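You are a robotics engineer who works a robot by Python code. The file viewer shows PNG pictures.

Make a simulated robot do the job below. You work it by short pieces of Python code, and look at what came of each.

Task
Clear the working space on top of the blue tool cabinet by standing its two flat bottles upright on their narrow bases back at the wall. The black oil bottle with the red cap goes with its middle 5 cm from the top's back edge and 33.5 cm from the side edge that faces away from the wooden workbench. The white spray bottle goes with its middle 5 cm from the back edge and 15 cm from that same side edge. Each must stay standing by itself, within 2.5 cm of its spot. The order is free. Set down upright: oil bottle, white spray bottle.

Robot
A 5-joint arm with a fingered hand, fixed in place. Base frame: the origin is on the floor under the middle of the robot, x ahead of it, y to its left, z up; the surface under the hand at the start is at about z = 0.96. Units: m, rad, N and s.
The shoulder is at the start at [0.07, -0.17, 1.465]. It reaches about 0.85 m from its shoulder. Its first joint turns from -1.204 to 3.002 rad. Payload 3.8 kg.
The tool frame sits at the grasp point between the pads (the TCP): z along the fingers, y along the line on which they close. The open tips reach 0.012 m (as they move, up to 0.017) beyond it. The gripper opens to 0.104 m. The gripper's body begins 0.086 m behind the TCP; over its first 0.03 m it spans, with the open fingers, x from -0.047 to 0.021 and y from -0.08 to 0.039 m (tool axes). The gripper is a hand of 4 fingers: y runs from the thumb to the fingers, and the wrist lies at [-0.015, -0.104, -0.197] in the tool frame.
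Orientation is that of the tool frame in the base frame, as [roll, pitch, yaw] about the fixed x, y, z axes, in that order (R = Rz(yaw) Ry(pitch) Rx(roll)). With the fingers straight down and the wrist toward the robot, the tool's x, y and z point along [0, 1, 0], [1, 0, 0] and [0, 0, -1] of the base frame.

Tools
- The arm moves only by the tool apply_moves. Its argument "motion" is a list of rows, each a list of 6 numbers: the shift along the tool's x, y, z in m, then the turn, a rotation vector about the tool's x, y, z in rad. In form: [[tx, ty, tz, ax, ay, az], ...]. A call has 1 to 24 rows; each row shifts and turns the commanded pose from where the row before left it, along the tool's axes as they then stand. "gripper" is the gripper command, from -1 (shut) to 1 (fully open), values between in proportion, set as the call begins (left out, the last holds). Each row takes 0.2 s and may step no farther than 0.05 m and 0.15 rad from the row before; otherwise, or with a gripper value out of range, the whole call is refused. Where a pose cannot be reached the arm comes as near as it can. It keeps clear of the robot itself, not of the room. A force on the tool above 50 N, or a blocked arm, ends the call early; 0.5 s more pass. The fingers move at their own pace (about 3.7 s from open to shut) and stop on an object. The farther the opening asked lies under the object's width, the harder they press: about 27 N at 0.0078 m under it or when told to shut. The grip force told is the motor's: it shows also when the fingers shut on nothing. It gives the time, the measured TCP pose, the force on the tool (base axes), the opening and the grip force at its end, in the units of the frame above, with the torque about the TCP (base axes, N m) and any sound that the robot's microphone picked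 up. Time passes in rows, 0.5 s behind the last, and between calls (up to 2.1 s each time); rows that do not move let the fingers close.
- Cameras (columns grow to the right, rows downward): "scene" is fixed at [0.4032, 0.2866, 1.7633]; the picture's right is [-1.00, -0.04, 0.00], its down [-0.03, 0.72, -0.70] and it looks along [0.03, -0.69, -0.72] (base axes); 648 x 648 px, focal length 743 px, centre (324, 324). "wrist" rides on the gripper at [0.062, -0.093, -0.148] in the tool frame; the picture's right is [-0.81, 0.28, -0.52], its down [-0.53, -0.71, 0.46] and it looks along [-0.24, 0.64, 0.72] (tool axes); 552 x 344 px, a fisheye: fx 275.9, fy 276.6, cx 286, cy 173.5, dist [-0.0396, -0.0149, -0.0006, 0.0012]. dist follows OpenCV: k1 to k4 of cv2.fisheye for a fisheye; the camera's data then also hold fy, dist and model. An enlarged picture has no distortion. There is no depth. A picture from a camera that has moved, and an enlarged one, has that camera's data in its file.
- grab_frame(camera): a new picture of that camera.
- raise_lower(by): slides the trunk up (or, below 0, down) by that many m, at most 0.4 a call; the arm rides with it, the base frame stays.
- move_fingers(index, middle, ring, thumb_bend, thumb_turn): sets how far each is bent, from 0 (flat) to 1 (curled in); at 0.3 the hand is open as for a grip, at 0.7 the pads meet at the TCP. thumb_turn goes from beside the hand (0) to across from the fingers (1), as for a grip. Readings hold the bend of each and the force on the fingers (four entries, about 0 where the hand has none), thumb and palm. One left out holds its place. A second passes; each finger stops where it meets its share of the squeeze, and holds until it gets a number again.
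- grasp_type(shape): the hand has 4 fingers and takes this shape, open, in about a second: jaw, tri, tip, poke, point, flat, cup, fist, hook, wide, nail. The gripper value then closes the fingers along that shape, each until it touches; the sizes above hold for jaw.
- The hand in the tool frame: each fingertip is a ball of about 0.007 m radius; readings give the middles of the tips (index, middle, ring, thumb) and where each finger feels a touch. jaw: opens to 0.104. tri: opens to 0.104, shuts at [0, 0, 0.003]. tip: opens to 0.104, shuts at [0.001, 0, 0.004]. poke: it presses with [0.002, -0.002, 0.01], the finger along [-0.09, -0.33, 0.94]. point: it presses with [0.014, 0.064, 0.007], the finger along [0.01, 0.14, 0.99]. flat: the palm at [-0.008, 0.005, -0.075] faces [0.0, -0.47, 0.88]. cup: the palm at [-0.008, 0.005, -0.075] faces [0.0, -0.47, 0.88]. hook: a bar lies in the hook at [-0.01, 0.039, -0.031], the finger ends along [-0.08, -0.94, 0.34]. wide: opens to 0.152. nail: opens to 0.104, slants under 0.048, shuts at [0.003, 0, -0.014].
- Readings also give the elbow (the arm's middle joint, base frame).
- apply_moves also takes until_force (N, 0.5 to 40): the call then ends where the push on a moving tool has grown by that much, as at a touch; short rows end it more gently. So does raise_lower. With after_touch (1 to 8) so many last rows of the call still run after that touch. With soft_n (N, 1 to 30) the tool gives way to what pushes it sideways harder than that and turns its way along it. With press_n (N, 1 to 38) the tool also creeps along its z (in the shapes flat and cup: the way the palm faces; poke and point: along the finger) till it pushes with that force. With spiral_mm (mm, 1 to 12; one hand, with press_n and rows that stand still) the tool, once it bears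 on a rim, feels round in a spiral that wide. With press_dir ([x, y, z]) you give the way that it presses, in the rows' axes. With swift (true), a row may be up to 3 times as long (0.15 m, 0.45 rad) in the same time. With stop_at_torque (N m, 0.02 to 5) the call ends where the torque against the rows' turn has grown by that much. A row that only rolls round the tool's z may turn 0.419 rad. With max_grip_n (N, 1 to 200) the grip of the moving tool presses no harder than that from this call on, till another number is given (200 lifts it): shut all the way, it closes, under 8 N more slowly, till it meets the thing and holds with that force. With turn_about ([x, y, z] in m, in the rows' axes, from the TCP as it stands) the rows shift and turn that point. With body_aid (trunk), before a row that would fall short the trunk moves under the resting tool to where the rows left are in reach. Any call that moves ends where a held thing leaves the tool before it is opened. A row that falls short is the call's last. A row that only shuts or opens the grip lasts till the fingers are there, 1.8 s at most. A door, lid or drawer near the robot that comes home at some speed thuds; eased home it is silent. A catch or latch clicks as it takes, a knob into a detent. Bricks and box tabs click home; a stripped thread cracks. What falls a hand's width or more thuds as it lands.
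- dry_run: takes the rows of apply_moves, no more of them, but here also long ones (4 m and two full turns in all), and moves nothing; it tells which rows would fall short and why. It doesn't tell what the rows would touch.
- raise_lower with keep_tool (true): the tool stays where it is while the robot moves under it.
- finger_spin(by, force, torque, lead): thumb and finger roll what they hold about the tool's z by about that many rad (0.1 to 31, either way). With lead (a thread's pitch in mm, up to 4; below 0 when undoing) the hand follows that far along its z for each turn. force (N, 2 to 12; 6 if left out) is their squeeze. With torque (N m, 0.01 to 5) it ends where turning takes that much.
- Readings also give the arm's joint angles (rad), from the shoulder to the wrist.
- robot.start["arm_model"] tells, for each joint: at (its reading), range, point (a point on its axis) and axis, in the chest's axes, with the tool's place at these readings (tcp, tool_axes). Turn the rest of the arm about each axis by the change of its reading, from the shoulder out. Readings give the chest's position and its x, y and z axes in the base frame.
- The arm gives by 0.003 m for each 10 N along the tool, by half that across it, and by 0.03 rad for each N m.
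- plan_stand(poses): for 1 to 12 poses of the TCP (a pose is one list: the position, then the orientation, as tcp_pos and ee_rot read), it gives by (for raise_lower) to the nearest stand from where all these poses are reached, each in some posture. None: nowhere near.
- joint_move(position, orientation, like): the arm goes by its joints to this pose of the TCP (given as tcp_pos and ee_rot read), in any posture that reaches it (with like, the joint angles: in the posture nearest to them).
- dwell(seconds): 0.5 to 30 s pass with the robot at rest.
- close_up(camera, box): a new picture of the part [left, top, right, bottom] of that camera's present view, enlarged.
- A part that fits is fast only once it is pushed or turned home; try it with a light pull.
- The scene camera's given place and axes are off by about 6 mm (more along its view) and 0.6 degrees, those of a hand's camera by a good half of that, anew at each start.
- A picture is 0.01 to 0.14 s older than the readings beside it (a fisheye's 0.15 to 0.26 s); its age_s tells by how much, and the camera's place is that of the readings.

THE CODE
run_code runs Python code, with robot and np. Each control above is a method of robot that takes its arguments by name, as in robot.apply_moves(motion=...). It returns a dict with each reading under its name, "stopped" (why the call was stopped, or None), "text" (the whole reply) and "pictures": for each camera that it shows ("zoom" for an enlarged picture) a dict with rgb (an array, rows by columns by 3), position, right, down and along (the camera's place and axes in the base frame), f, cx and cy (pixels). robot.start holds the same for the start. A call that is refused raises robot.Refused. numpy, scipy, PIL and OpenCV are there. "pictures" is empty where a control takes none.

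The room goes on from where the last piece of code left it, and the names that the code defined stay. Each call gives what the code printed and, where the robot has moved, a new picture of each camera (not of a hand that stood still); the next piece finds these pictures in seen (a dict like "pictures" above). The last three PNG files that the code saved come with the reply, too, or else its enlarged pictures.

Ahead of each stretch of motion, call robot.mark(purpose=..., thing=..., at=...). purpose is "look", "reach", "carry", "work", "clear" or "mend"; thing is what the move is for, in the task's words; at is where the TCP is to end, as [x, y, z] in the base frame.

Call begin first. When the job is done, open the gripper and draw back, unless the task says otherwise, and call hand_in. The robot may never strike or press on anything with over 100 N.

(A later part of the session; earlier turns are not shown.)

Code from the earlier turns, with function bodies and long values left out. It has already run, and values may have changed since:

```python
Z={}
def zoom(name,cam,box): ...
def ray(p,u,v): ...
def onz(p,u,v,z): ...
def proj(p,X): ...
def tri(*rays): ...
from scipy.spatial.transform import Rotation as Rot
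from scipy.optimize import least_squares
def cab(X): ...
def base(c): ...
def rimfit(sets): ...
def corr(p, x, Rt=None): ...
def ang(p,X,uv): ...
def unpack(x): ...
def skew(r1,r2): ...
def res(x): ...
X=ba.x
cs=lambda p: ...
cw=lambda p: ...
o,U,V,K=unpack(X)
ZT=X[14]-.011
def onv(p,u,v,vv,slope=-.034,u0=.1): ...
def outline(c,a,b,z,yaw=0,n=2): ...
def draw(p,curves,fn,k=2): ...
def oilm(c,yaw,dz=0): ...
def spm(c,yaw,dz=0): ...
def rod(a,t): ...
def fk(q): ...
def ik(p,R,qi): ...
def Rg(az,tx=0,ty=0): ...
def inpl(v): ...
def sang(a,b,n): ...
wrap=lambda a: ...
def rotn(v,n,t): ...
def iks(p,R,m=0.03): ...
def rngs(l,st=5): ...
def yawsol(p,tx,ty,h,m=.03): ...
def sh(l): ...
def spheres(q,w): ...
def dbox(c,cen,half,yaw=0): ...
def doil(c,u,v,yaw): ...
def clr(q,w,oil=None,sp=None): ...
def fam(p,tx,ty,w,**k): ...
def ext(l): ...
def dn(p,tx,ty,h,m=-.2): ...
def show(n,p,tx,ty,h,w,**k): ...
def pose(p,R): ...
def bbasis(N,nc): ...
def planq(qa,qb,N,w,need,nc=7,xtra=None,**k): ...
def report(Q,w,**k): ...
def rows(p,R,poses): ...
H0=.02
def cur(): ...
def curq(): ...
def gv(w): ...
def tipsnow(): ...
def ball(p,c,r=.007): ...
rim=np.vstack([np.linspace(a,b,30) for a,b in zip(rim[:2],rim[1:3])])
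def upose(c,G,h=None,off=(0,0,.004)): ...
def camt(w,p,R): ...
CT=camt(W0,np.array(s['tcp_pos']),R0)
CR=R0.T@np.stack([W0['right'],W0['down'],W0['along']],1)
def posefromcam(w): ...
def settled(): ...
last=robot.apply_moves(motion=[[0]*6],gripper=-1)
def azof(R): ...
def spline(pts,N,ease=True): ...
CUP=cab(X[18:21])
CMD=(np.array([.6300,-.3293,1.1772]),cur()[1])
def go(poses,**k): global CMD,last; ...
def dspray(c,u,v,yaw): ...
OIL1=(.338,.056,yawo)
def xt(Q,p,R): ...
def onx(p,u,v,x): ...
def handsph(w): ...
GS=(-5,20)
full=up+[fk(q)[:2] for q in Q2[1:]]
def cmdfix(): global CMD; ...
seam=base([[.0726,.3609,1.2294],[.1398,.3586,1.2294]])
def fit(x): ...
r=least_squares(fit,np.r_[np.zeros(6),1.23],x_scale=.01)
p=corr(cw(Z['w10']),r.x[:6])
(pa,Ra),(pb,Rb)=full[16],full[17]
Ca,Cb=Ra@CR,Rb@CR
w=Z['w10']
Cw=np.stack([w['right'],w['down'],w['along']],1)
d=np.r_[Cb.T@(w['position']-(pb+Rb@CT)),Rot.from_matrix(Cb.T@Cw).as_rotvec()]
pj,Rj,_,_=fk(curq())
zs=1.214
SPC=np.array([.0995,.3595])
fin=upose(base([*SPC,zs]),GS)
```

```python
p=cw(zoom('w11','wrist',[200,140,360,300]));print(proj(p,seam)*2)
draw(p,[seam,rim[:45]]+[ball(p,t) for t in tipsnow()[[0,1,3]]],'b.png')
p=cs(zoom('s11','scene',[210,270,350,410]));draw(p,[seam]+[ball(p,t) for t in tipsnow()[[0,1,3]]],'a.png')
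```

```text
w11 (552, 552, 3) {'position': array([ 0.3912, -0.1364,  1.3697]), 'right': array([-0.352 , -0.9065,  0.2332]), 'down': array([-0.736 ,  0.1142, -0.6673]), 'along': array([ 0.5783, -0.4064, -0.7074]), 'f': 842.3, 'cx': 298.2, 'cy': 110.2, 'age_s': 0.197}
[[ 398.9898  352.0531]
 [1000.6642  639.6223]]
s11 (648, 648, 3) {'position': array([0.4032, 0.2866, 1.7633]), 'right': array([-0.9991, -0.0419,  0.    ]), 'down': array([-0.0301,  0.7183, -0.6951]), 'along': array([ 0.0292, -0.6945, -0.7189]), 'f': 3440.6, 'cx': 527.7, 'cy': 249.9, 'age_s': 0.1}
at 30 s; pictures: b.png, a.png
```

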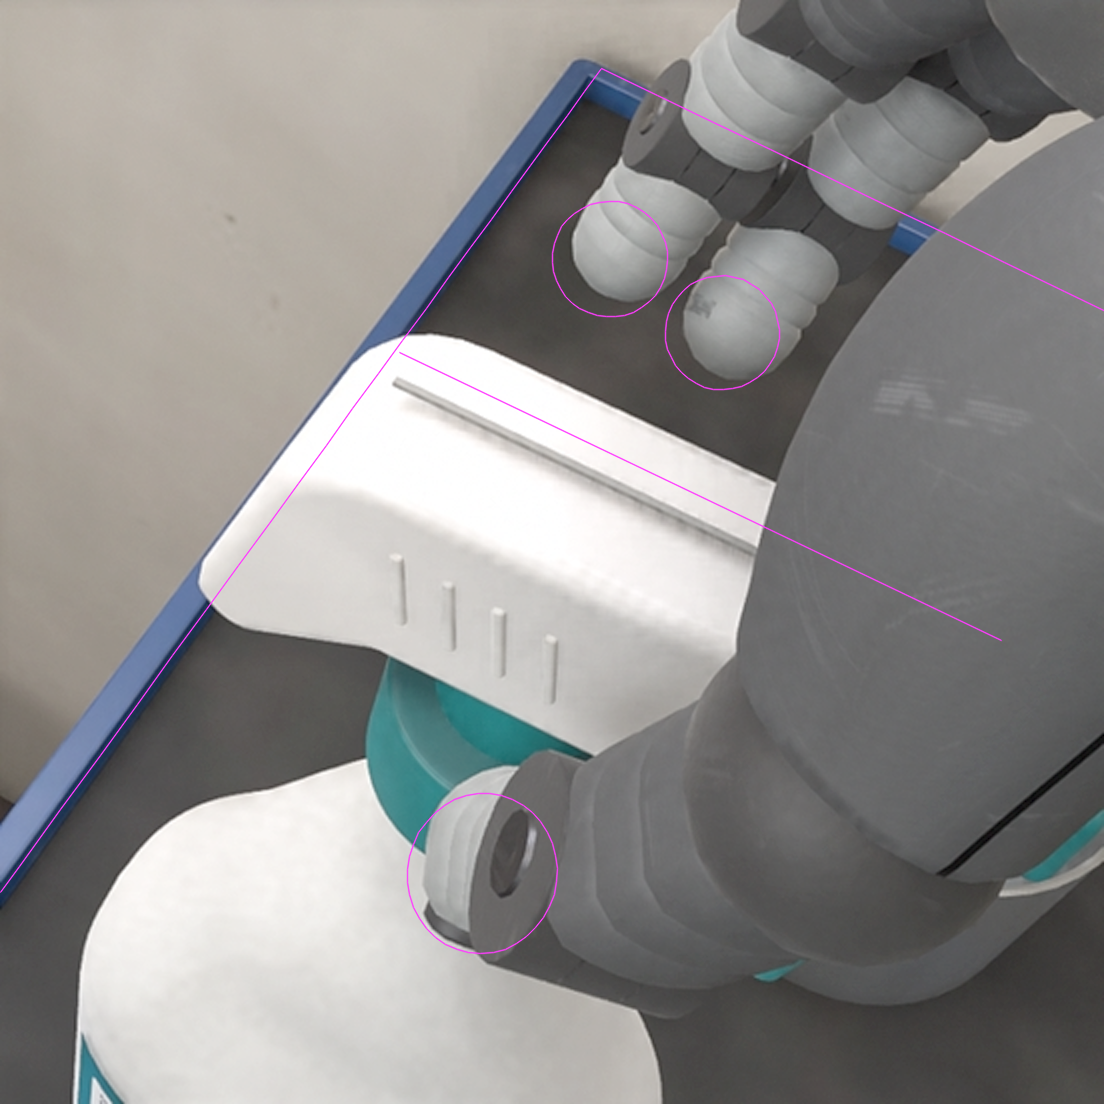

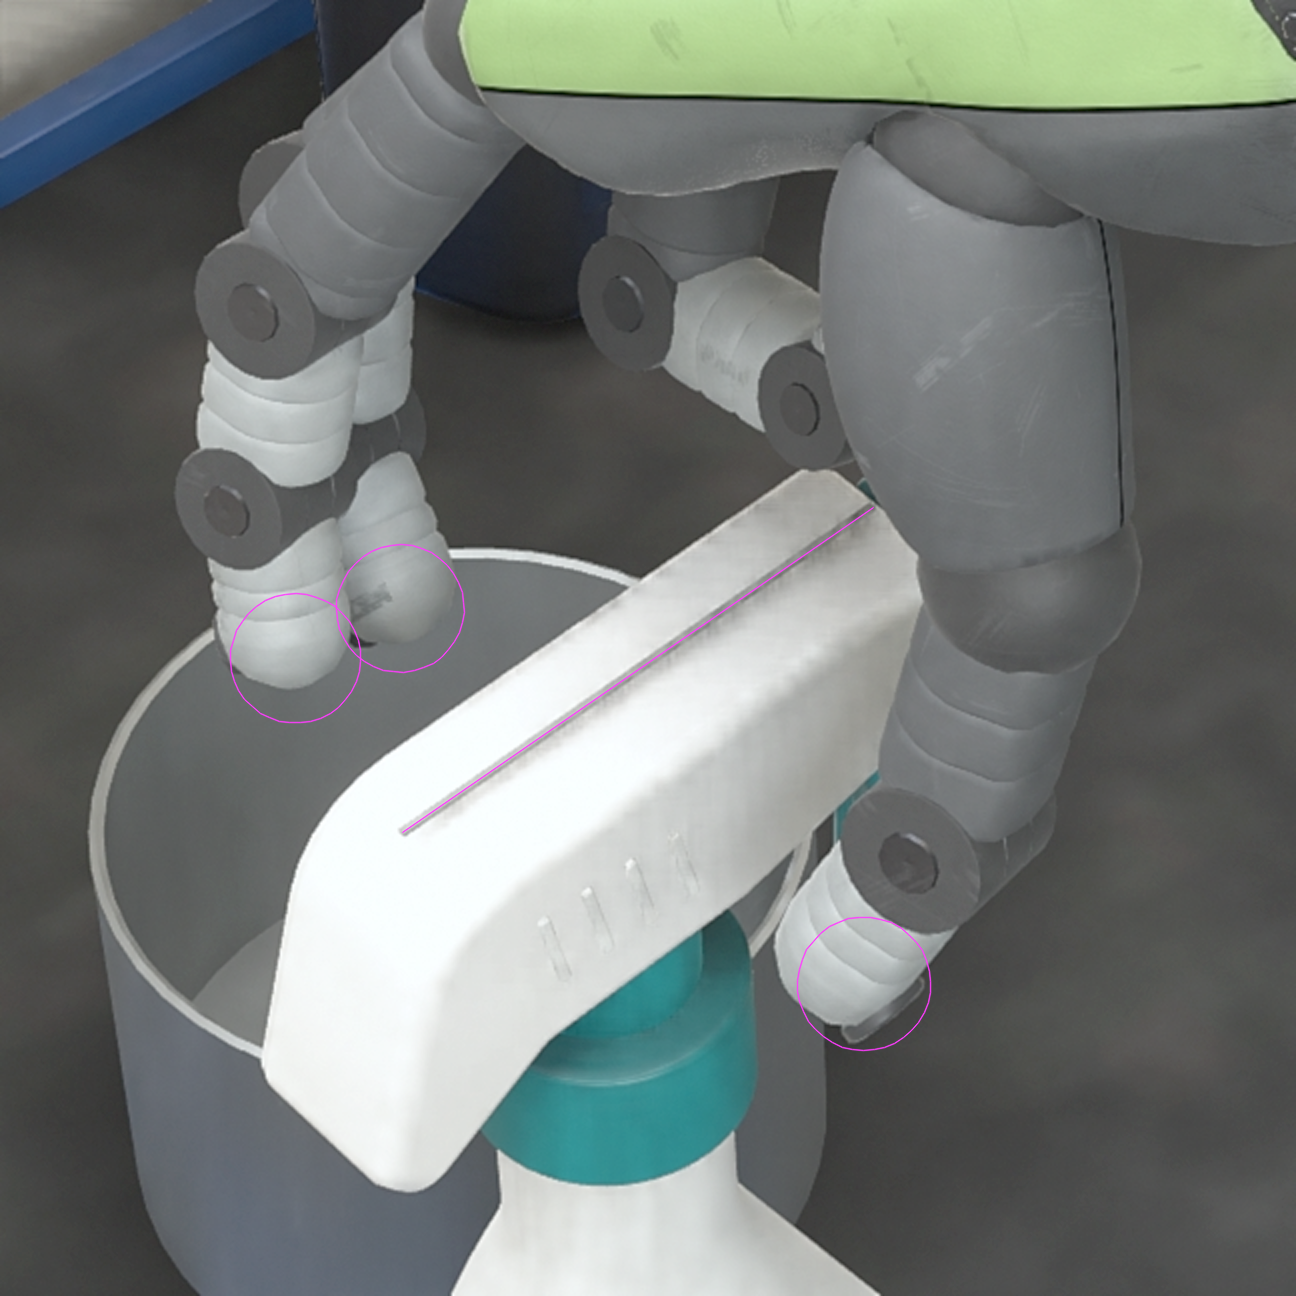

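```python
ft=np.array(last['fingertips']);pw=cw(Z['w11'])
def fit(x):
    p=corr(pw,x[:6]);T=CMD[0]+x[7:10]+ft@CMD[1].T
    r=[x[:3]/.003,x[3:6]/.006,ang(p,K['BL'],(589/2,77/2))/.001,x[7:10]/.004,[(x[6]-1.229)/.002]]
    r.append([(cab(onz(p,u/2,v/2,X[14]))[0]-.0075)/.001 for u,v in[(3,880),(200,604)]])
    r.append(ang(p,onz(cs(Z['head']),335/2,647/2,x[6]),(394/2,381/2))/.002)
    for i,a,b in((0,(287,624),(630,244)),(1,(394,581),(739,323)),(3,(846,957),(501,858))):
        r+= [ang(cs(Z['s11']),T[i],np.array(a)/2)/.001,ang(p,T[i],np.array(b)/2)/.003]
    return np.concatenate(r)
r=least_squares(fit,np.r_[np.zeros(6),1.229,0,0,0],x_scale=.01);print(r.x,np.abs(r.fun).max(),np.sqrt(np.diag(np.linalg.inv(r.jac.T@r.jac))))
print(cab(CMD[0]+r.x[7:10]+ft@CMD[1].T),[cab(onz(cs(Z['head']),a[0]/2,a[1]/2,r.x[6])) for a in((335,647),(935,233))])
print('settled',settled()[0]-CMD[0],'joints',fk(curq())[0]-CMD[0])
```

```text
[-0.0001 -0.0012  0.0015  0.0032  0.007  -0.0014  1.2277  0.0017 -0.0023  0.0013] 1.164988259188945 [0.001  0.0009 0.0018 0.002  0.0022 0.0036 0.0012 0.0005 0.0011 0.0013]
[[0.086  0.3225 1.2215]
 [0.1019 0.3202 1.2161]
 [0.144  0.3607 1.2612]
 [0.1054 0.3932 1.2131]] [array([0.0735, 0.3597, 1.2277]), array([0.1409, 0.3574, 1.2277])]
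settled [-0.0006  0.001   0.0028] joints [0.0005 0.0001 0.0004]
at 30 s; pictures: none, as the robot has not moved
```

```python
zs=1.212;fin=upose(base([.099,.360,zs]),GS)
go([fin,fin],gripper=-1)
print(cab(tipsnow()))
p=cs(zoom('s12','scene',[175,310,395,530]));draw(p,spm((.099,.360),-.034)[:2]+[seam],'a.png')
```

```text
time: 31.2
tcp_pos: [0.4707, -0.2045, 1.216]
ee_rot: [3.054, -0.345, 0.963]
wrist_force: [-0.9, 0.2, 0.5]
moment: [-0.01, 0.03, -0.01]
gripper_width: 0.0411
gripper_force: 0.1
shape: tri
bend: [0.55, 0.56, 0.95, 0.54, 1.0]
finger forces: [0.0, 0.1, 0.0, 0.1, 0.0, 0.1]
fingertips: [[0.0092, 0.0261, 0.0042], [-0.0098, 0.0256, 0.0042], [-0.0245, -0.0065, -0.0546], [0.0002, -0.0276, 0.0027]]
joint angles: [0.175, 0.213, 0.0, 2.436, 0.0, -1.84, 0.791]
elbow: [0.1582, -0.242, 1.1611]
joints allow a turn about the tool's z of: [0.0, 0.0]
trunk travel left (down, up): [-0.936, 0.004]
chest position: [0.0001, 0.0001, 1.484]
chest axes: [[1.0, 0.0, 0.0], [0.0, 1.0, 0.0001], [0.0, -0.0001, 1.0]]
cab [0.0998 0.3608 1.216 ] err [-0.0001  0.0009  0.0003] [ 0.0006  0.0056 -0.0022]
[[0.0859 0.3365 1.2173]
 [0.1036 0.3338 1.2109]
 [0.1424 0.3645 1.2584]
 [0.1028 0.388  1.2113]]
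s12 (648, 648, 3) {'position': array([0.4032, 0.2866, 1.7633]), 'right': array([-0.9991, -0.0419,  0.    ]), 'down': array([-0.0301,  0.7183, -0.6951]), 'along': array([ 0.0292, -0.6945, -0.7189]), 'f': 2189.5, 'cx': 438.9, 'cy': 41.2, 'age_s': 0.09}
at 31 s; pictures: scene, wrist, a.png
```

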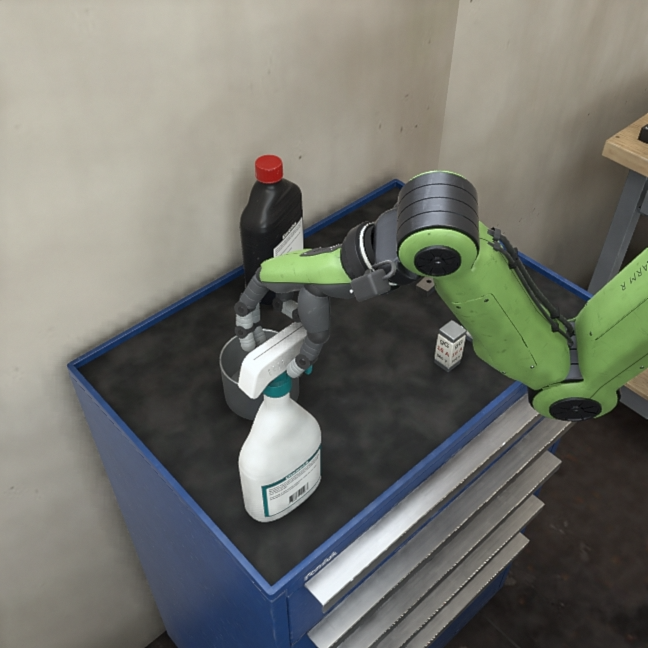

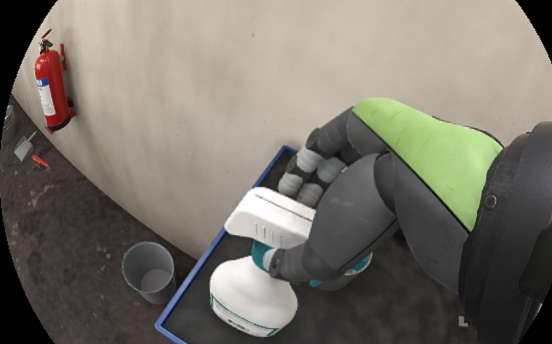

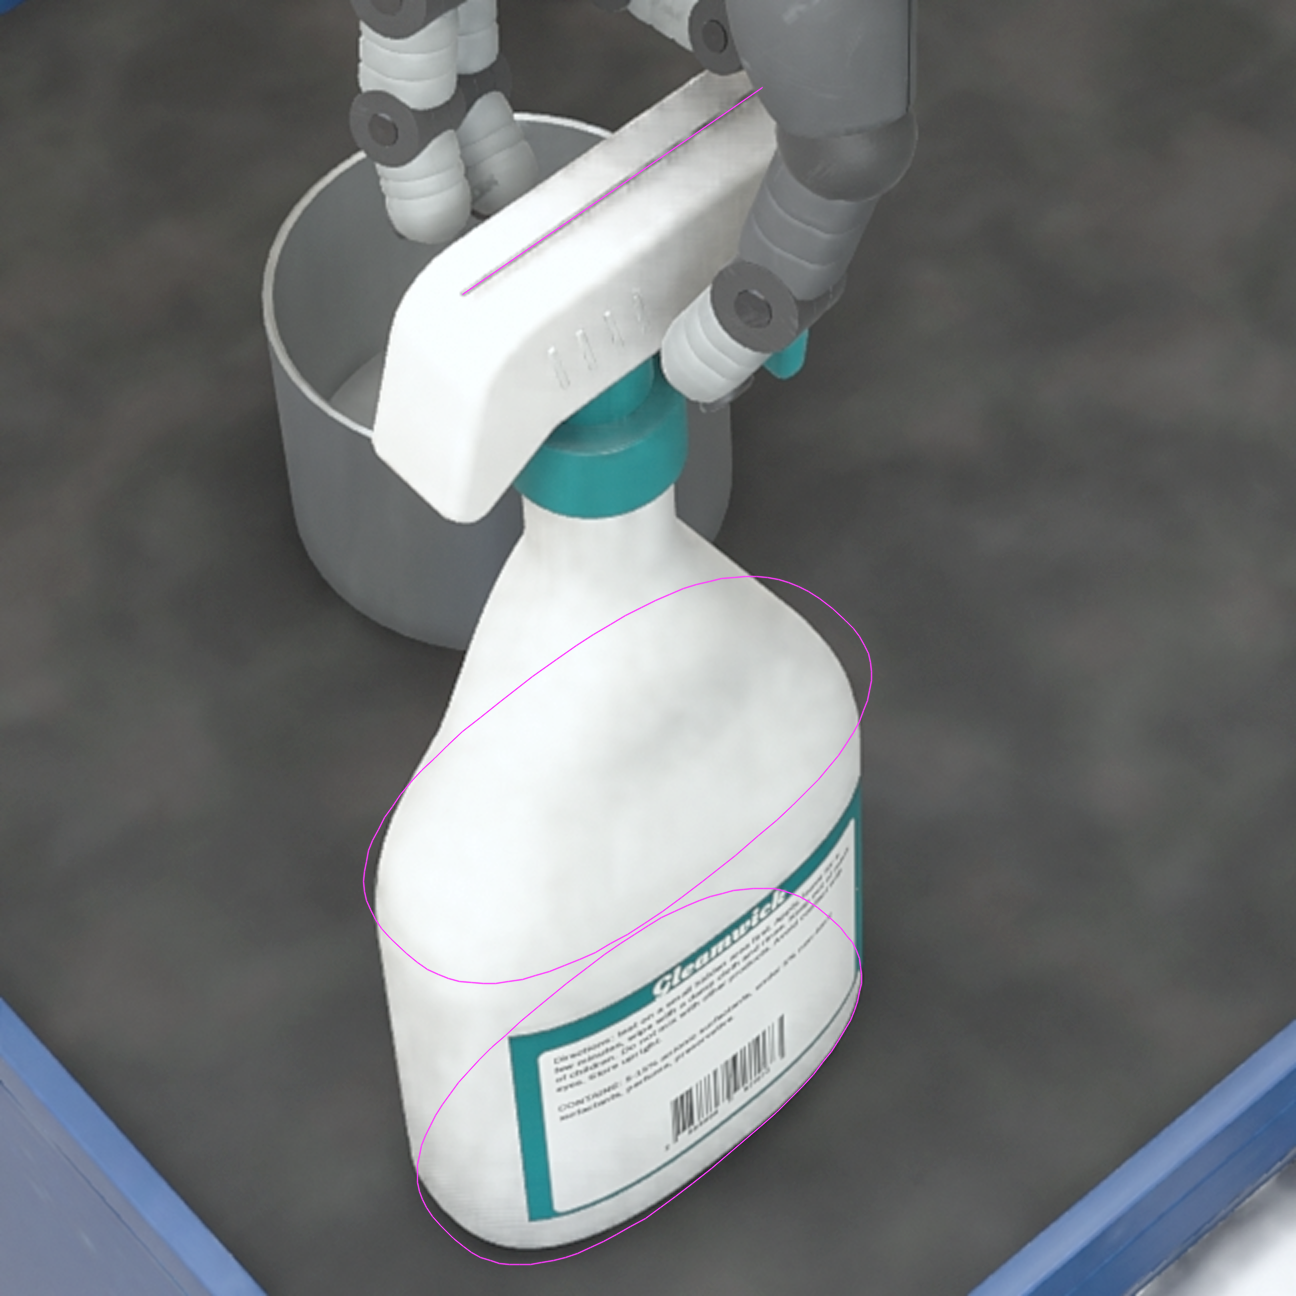

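```python
go([fin],gripper=-1)
print(cab(tipsnow()))
p=cs(zoom('s12','scene',[175,310,395,530]));draw(p,spm((.099,.360),-.034)[:2]+[seam],'a.png')
azs0=azof(fin[1])
def chk(pts,yaw0=-.034):
    for c in pts:
        p,R=upose(base(c),GS);q=dn(p,*GS,H0)[1];yaw=yaw0-np.radians(azof(R)-azs0);ol=cab(outline(c,.054,.028,1.,yaw,2.6))
        print(c.round(3),round(azof(R),1),q.round(2),'cup',round(np.linalg.norm(ol[:,:2]-CUP[:2],axis=1).min()-.053,3),'min',ol[:,:2].min(0).round(3),{a:round(float(b),3) for a,b in clr(q,.025,oil=OIL1).items()})
chk(spline([(.095,.352,zs+.022),(.058,.29,zs+.042),(.047,.20,zs+.048),(.078,.105,zs+.042),(.15,.056,zs+.02)],22))
```

```text
time: 32.5
tcp_pos: [0.4705, -0.2047, 1.2157]
ee_rot: [3.054, -0.345, 0.963]
wrist_force: [0.3, -0.4, 0.2]
mean force: [0.05, 0.2, 0.32]
moment: [-0.02, 0.07, -0.02]
gripper_width: 0.0176
gripper_force: 26.9
shape: tri
bend: [0.64, 0.65, 0.97, 0.61, 1.0]
finger forces: [9.1, 16.7, 0.0, 0.0, 25.5, 0.0]
fingertips: [[0.0094, 0.0155, 0.0037], [-0.0064, 0.0131, 0.0044], [-0.0248, -0.0076, -0.0579], [0.0007, -0.0189, 0.0034]]
touch: [[0.0092, 0.0111, 0.0024], [-0.005, 0.0091, 0.0043], -, [0.0008, -0.0141, 0.0035]]
joint angles: [0.175, 0.215, 0.0, 2.435, 0.0, -1.84, 0.791]
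elbow: [0.1582, -0.242, 1.1611]
joints allow a turn about the tool's z of: [0.0, 0.0]
trunk travel left (down, up): [-0.936, 0.004]
chest position: [-0.0001, 0.0001, 1.484]
chest axes: [[1.0, 0.0, 0.0], [0.0, 1.0, 0.0002], [0.0, -0.0002, 1.0]]
cab [0.1001 0.3608 1.2157] err [-0.0003  0.0007 -0.    ] [ 0.0006  0.0056 -0.0022]
[[0.0878 0.347  1.2167]
 [0.1025 0.3467 1.2105]
 [0.1443 0.3656 1.261 ]
 [0.1011 0.3795 1.2112]]
s12 (648, 648, 3) {'position': array([0.4032, 0.2866, 1.7633]), 'right': array([-0.9991, -0.0419,  0.    ]), 'down': array([-0.0301,  0.7183, -0.6951]), 'along': array([ 0.0292, -0.6945, -0.7189]), 'f': 2189.5, 'cx': 438.9, 'cy': 41.2, 'age_s': 0.068}
[0.09  0.346 1.237] -37.3 [ 0.28  0.21  2.41 -1.91  0.78  0.02] cup 0.065 min [0.036 0.318] {'wall': 0.295, 'top': 0.085, 'oil': 0.288}
[0.083 0.338 1.24 ] -37.4 [ 0.31  0.21  2.38 -1.91  0.77  0.02] cup 0.061 min [0.029 0.31 ] {'wall': 0.287, 'top': 0.087, 'oil': 0.288}
[0.076 0.328 1.244] -37.5 [ 0.34  0.21  2.34 -1.9   0.77  0.02] cup 0.056 min [0.022 0.3  ] {'wall': 0.277, 'top': 0.089, 'oil': 0.288}
[0.069 0.317 1.248] -37.7 [ 0.38  0.21  2.29 -1.89  0.76  0.02] cup 0.051 min [0.015 0.288] {'wall': 0.266, 'top': 0.093, 'oil': 0.287}
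[0.062 0.303 1.252] -38.3 [ 0.42  0.21  2.24 -1.88  0.77  0.02] cup 0.045 min [0.008 0.275] {'wall': 0.252, 'top': 0.098, 'oil': 0.285}
[0.057 0.287 1.254] -39.4 [ 0.45  0.22  2.18 -1.86  0.78  0.02] cup 0.039 min [0.003 0.259] {'wall': 0.237, 'top': 0.104, 'oil': 0.281}
[0.054 0.27  1.256] -40.8 [ 0.48  0.24  2.12 -1.83  0.79  0.02] cup 0.033 min [-0.     0.242] {'wall': 0.22, 'top': 0.111, 'oil': 0.276}
[0.051 0.25  1.258] -42.3 [ 0.52  0.26  2.05 -1.8   0.8   0.02] cup 0.028 min [-0.003  0.222] {'wall': 0.201, 'top': 0.118, 'oil': 0.271}
[0.048 0.23  1.259] -43.8 [ 0.55  0.27  1.98 -1.77  0.82  0.02] cup 0.026 min [-0.006  0.201] {'wall': 0.181, 'top': 0.126, 'oil': 0.265}
[0.047 0.209 1.26 ] -45.3 [ 0.58  0.29  1.9  -1.74  0.83  0.02] cup 0.026 min [-0.007  0.179] {'wall': 0.161, 'top': 0.134, 'oil': 0.26}
[0.048 0.188 1.26 ] -47.0 [ 0.62  0.31  1.83 -1.7   0.84  0.02] cup 0.029 min [-0.006  0.158] {'wall': 0.141, 'top': 0.142, 'oil': 0.253}
[0.052 0.166 1.259] -49.0 [ 0.64  0.33  1.76 -1.66  0.86  0.02] cup 0.031 min [-0.002  0.136] {'wall': 0.12, 'top': 0.15, 'oil': 0.243}
[0.058 0.145 1.258] -51.2 [ 0.67  0.35  1.69 -1.63  0.88  0.02] cup 0.036 min [0.005 0.114] {'wall': 0.1, 'top': 0.158, 'oil': 0.232}
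[0.066 0.126 1.256] -53.3 [ 0.69  0.38  1.63 -1.59  0.9   0.02] cup 0.041 min [0.013 0.094] {'wall': 0.081, 'top': 0.165, 'oil': 0.22}
[0.075 0.11  1.255] -55.2 [ 0.7   0.4   1.57 -1.56  0.92  0.02] cup 0.047 min [0.022 0.076] {'wall': 0.066, 'top': 0.17, 'oil': 0.208}
[0.084 0.097 1.253] -57.0 [ 0.71  0.42  1.53 -1.54  0.94  0.02] cup 0.052 min [0.031 0.063] {'wall': 0.054, 'top': 0.175, 'oil': 0.198}
[0.095 0.086 1.249] -58.9 [ 0.72  0.44  1.5  -1.52  0.96  0.02] cup 0.056 min [0.043 0.051] {'wall': 0.044, 'top': 0.177, 'oil': 0.186}
[0.108 0.076 1.246] -61.0 [ 0.71  0.47  1.48 -1.51  0.99  0.02] cup 0.059 min [0.055 0.041] {'wall': 0.036, 'top': 0.179, 'oil': 0.174}
[0.12  0.069 1.242] -63.0 [ 0.7   0.49  1.47 -1.5   1.01  0.02] cup 0.062 min [0.068 0.032] {'wall': 0.03, 'top': 0.18, 'oil': 0.162}
[0.132 0.063 1.238] -64.8 [ 0.7   0.51  1.46 -1.49  1.04  0.02] cup 0.065 min [0.08  0.026] {'wall': 0.025, 'top': 0.18, 'oil': 0.151}
[0.142 0.059 1.235] -66.4 [ 0.69  0.52  1.45 -1.49  1.06  0.02] cup 0.067 min [0.091 0.021] {'wall': 0.022, 'top': 0.181, 'oil': 0.141}
[0.15  0.056 1.232] -67.6 [ 0.68  0.54  1.44 -1.49  1.08  0.02] cup 0.069 min [0.099 0.017] {'wall': 0.02, 'top': 0.181, 'oil': 0.132}
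at 32 s; pictures: scene, wrist, a.png
```

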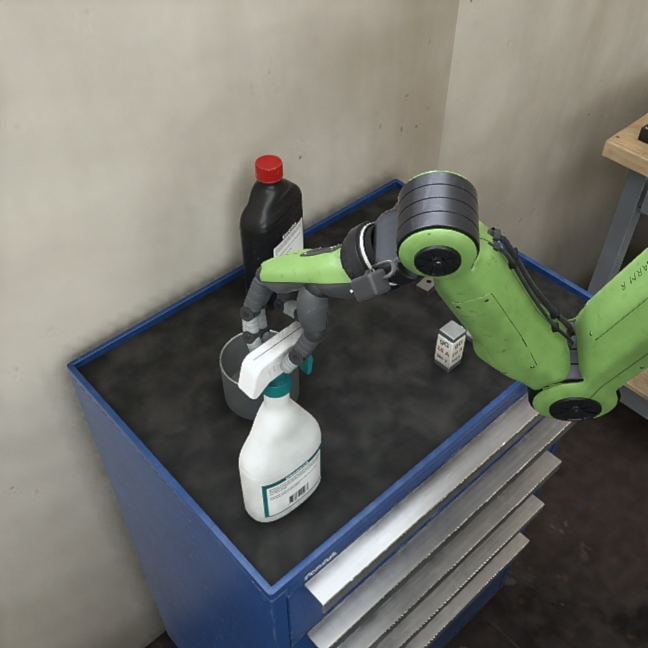

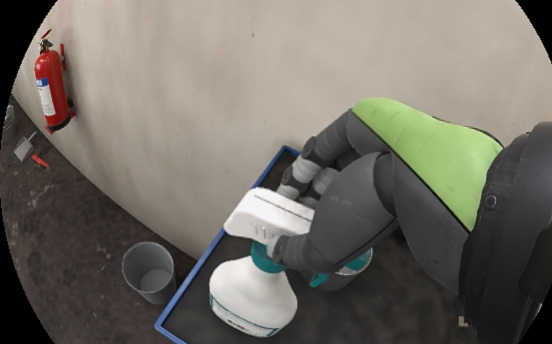

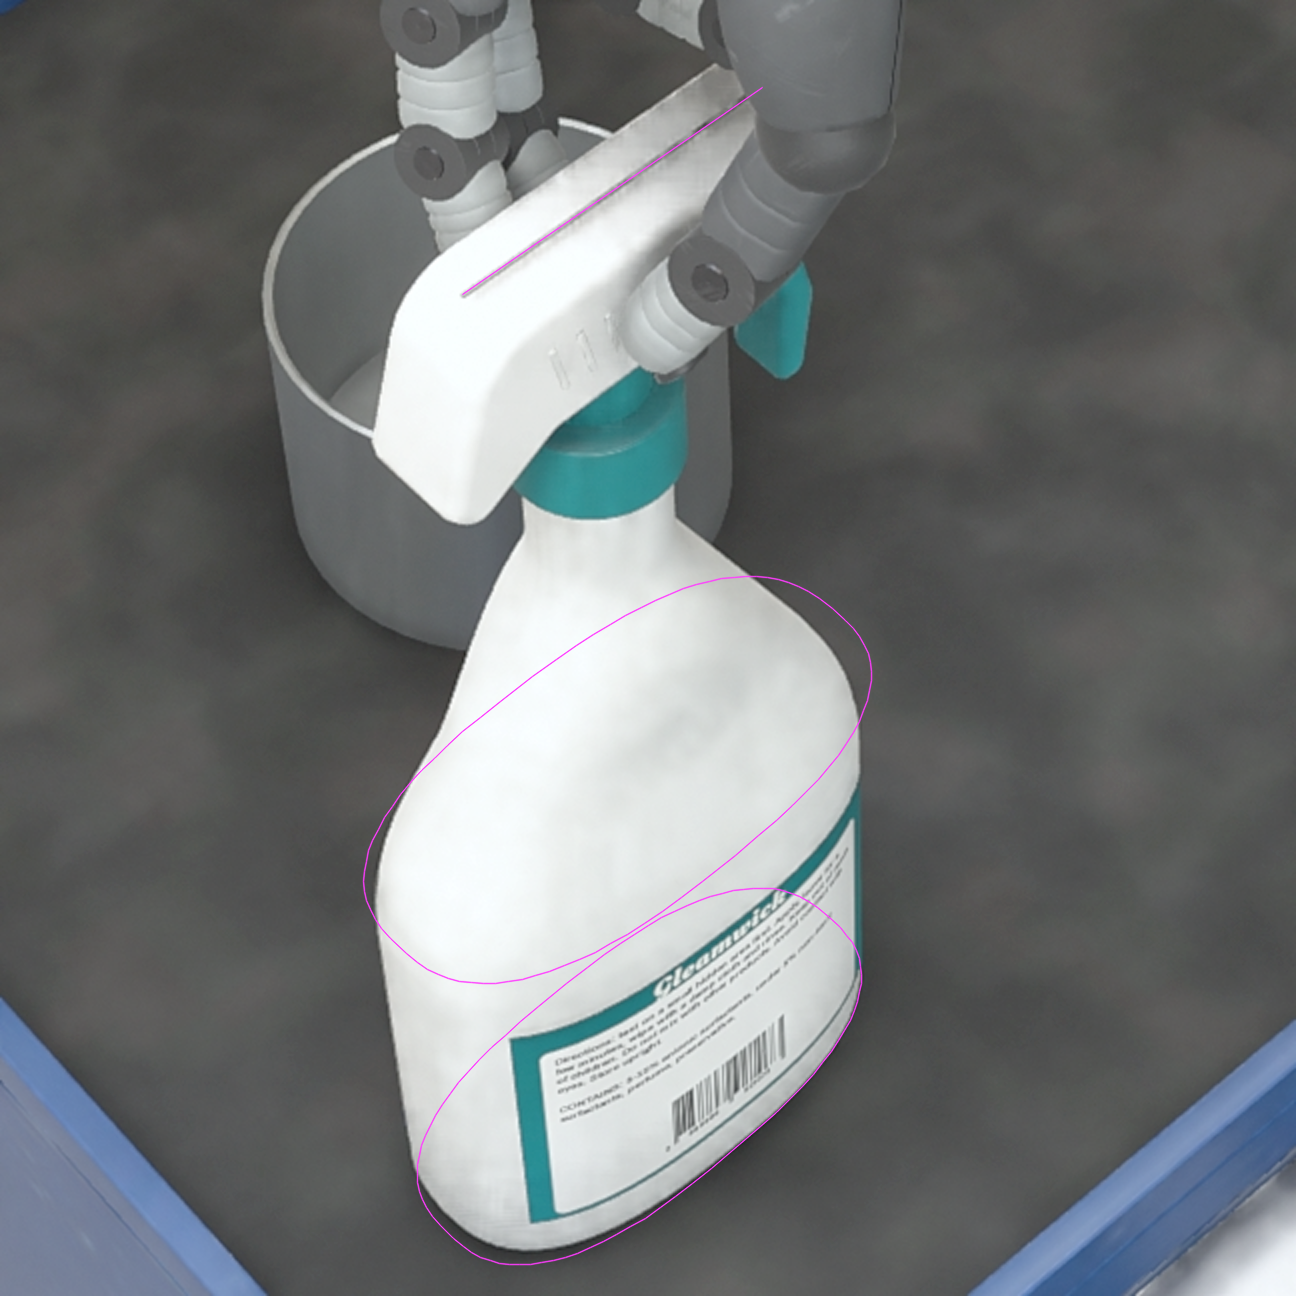

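```python
robot.mark(purpose='carry',thing='white spray bottle',at=list(map(float,upose(base([.15,.053,zs]),GS)[0])))
go([upose(base([u,v,zs+dz]),GS) for u,v,dz in[(.099,.360,.003),(.099,.3595,.009),(.098,.357,.016),(.095,.352,.023)]])
p=cs(zoom('s13','scene',[170,285,390,505]));draw(p,spm((.095,.352),-.034,.023)[:2]+[seam-.004*U-.008*V+[0,0,.023]],'a.png')
```

```text
time: 34.5
tcp_pos: [0.479, -0.2085, 1.2391]
ee_rot: [3.05, -0.346, 0.952]
wrist_force: [0.4, -0.3, -8.4]
moment: [-0.02, 0.02, 0.0]
gripper_width: 0.0133
gripper_force: 27.2
shape: tri
bend: [0.65, 0.65, 1.0, 0.61, 1.0]
finger forces: [10.6, 14.9, 0.0, 0.0, 25.7, 0.0]
fingertips: [[0.0092, 0.0141, 0.0028], [-0.0061, 0.0127, 0.0056], [-0.0254, -0.004, -0.0655], [-0.0001, -0.0194, 0.0034]]
touch: [[0.0091, 0.0097, 0.0029], [-0.006, 0.009, 0.0043], -, [0.0, -0.0148, 0.0028]]
joint angles: [0.26, 0.216, 0.0, 2.438, 0.0, -1.923, 0.782]
elbow: [0.1833, -0.2417, 1.1709]
joints allow a turn about the tool's z of: [0.0, 0.0]
trunk travel left (down, up): [-0.936, 0.004]
chest position: [0.0004, -0.0006, 1.4836]
chest axes: [[1.0, 0.0, -0.0008], [0.0, 1.0, 0.0005], [0.0008, -0.0005, 1.0]]
cab [0.0967 0.3521 1.2391] err [-0.0002 -0.0003  0.0004] [-0.0007  0.0019  0.0024]
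s13 (648, 648, 3) {'position': array([0.4032, 0.2866, 1.7633]), 'right': array([-0.9991, -0.0419,  0.    ]), 'down': array([-0.0301,  0.7183, -0.6951]), 'along': array([ 0.0292, -0.6945, -0.7189]), 'f': 2189.5, 'cx': 453.6, 'cy': 114.9, 'age_s': 0.043}
at 35 s; pictures: scene, wrist, a.png
```

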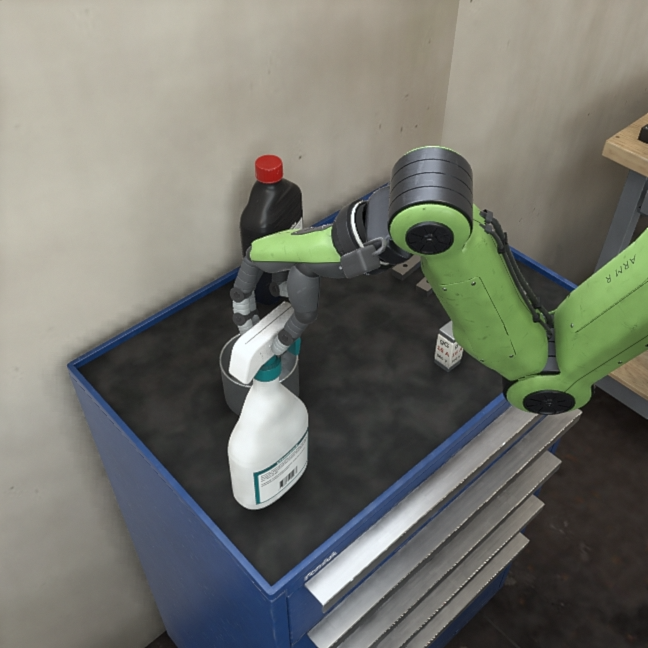

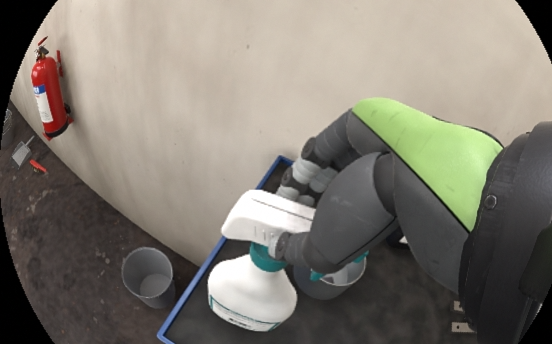

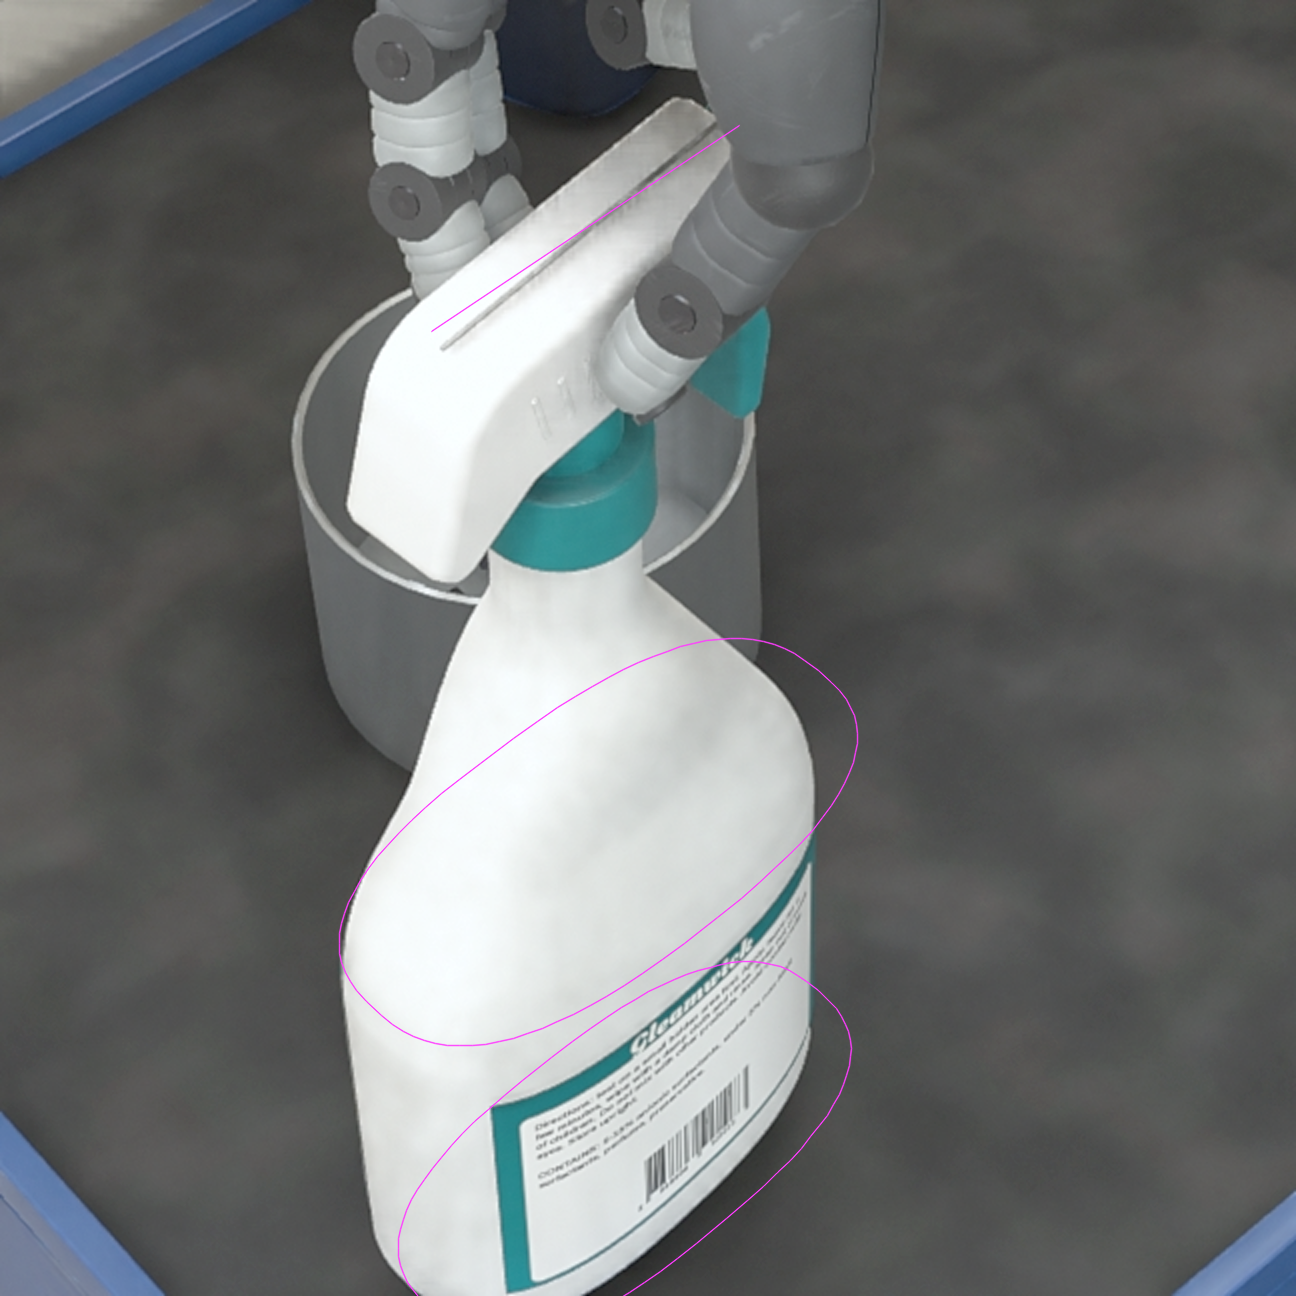

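```python
pts=spline([(.095,.352,zs+.023),(.058,.295,zs+.042),(.047,.205,zs+.048),(.078,.110,zs+.042),(.15,.060,zs+.021)],23)
poses=[upose(base(c),GS) for c in pts]
t=robot.dry_run(motion=rows(*CMD,poses))['text'];print(t)
if 'every row is in reach' in t:go(poses)
```

```text
every row is in reach
fingertips at the last pose, as now bent (base frame): [[0.66, -0.463, 1.238], [0.648, -0.468, 1.231], [0.6, -0.463, 1.289], [0.64, -0.436, 1.232]]
time: 39.7
tcp_pos: [0.6462, -0.4538, 1.2358]
ee_rot: [3.054, -0.344, 0.42]
wrist_force: [-0.1, -0.8, -7.2]
moment: [0.0, -0.03, -0.01]
gripper_width: 0.0141
gripper_force: 26.7
shape: tri
bend: [0.64, 0.66, 1.0, 0.61, 1.0]
finger forces: [9.8, 14.3, 0.0, 0.0, 24.3, 0.0]
fingertips: [[0.0076, 0.0157, 0.0038], [-0.0088, 0.0128, 0.0036], [-0.0254, -0.004, -0.0655], [0.0015, -0.0193, 0.0026]]
touch: [[0.0081, 0.0111, 0.0034], [-0.0088, 0.0072, 0.0038], -, [-0.0002, -0.0147, 0.0034]]
joint angles: [0.672, 0.536, 0.0, 1.468, 0.0, -1.51, 1.082]
elbow: [0.2769, -0.3425, 1.2771]
joints allow a turn about the tool's z of: [0.0, 0.0]
trunk travel left (down, up): [-0.936, 0.004]
chest position: [0.0013, -0.001, 1.484]
chest axes: [[1.0, 0.0, -0.0011], [0.0, 1.0, 0.001], [0.0011, -0.001, 1.0]]
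cab [0.1515 0.0603 1.2358] err [ 0.0001 -0.0006 -0.0009] [ 0.003   0.0054 -0.0003]
at 40 s; pictures: scene, wrist
```

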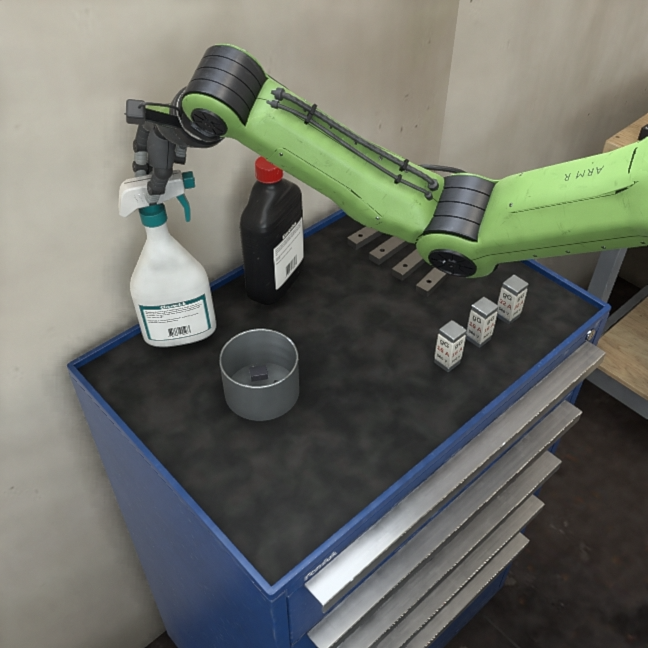

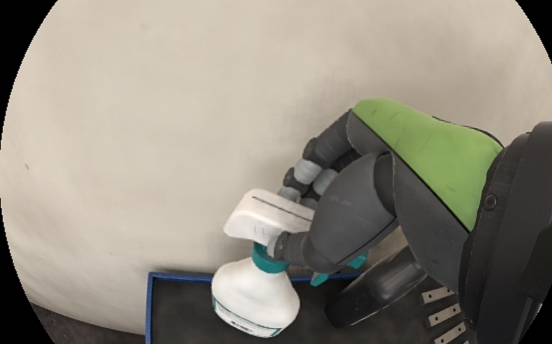

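```python
yaws=np.radians(25)
def spm(c,yaw,dz=0):
    e=np.array([np.cos(yaw),np.sin(yaw)]);c=np.array(c)
    return [outline(c,.049,.023,ZT+dz,yaw,2.6),outline(c,.053,.027,ZT+.008+dz,yaw,2.6),outline(c,.053,.027,1.06+dz,yaw,2.6),outline(c,.0158,.0158,1.169+dz),base([[*(c-.026*e),1.2285+dz],[*(c+.041*e),1.2285+dz]])]
p=cs(zoom('s14','scene',[65,155,275,365]));draw(p,spm((.15,.06),yaws,.02)+[rim],'a.png')
p=cw(zoom('w14','wrist',[175,174,345,344]));draw(p,spm((.15,.06),yaws,.02)+[rim[20:50]],'b.png')
```

```text
s14 (648, 648, 3) {'position': array([0.4032, 0.2866, 1.7633]), 'right': array([-0.9991, -0.0419,  0.    ]), 'down': array([-0.0301,  0.7183, -0.6951]), 'along': array([ 0.0292, -0.6945, -0.7189]), 'f': 2293.8, 'cx': 799.2, 'cy': 521.5, 'age_s': 0.078}
w14 (552, 552, 3) {'position': array([ 0.6131, -0.3528,  1.3862]), 'right': array([-0.7697, -0.5933,  0.2357]), 'down': array([-0.5725,  0.4782, -0.666 ]), 'along': array([ 0.2823, -0.6476, -0.7078]), 'f': 699.5, 'cx': 366.4, 'cy': -1.6, 'age_s': 0.175}
at 40 s; pictures: a.png, b.png
```

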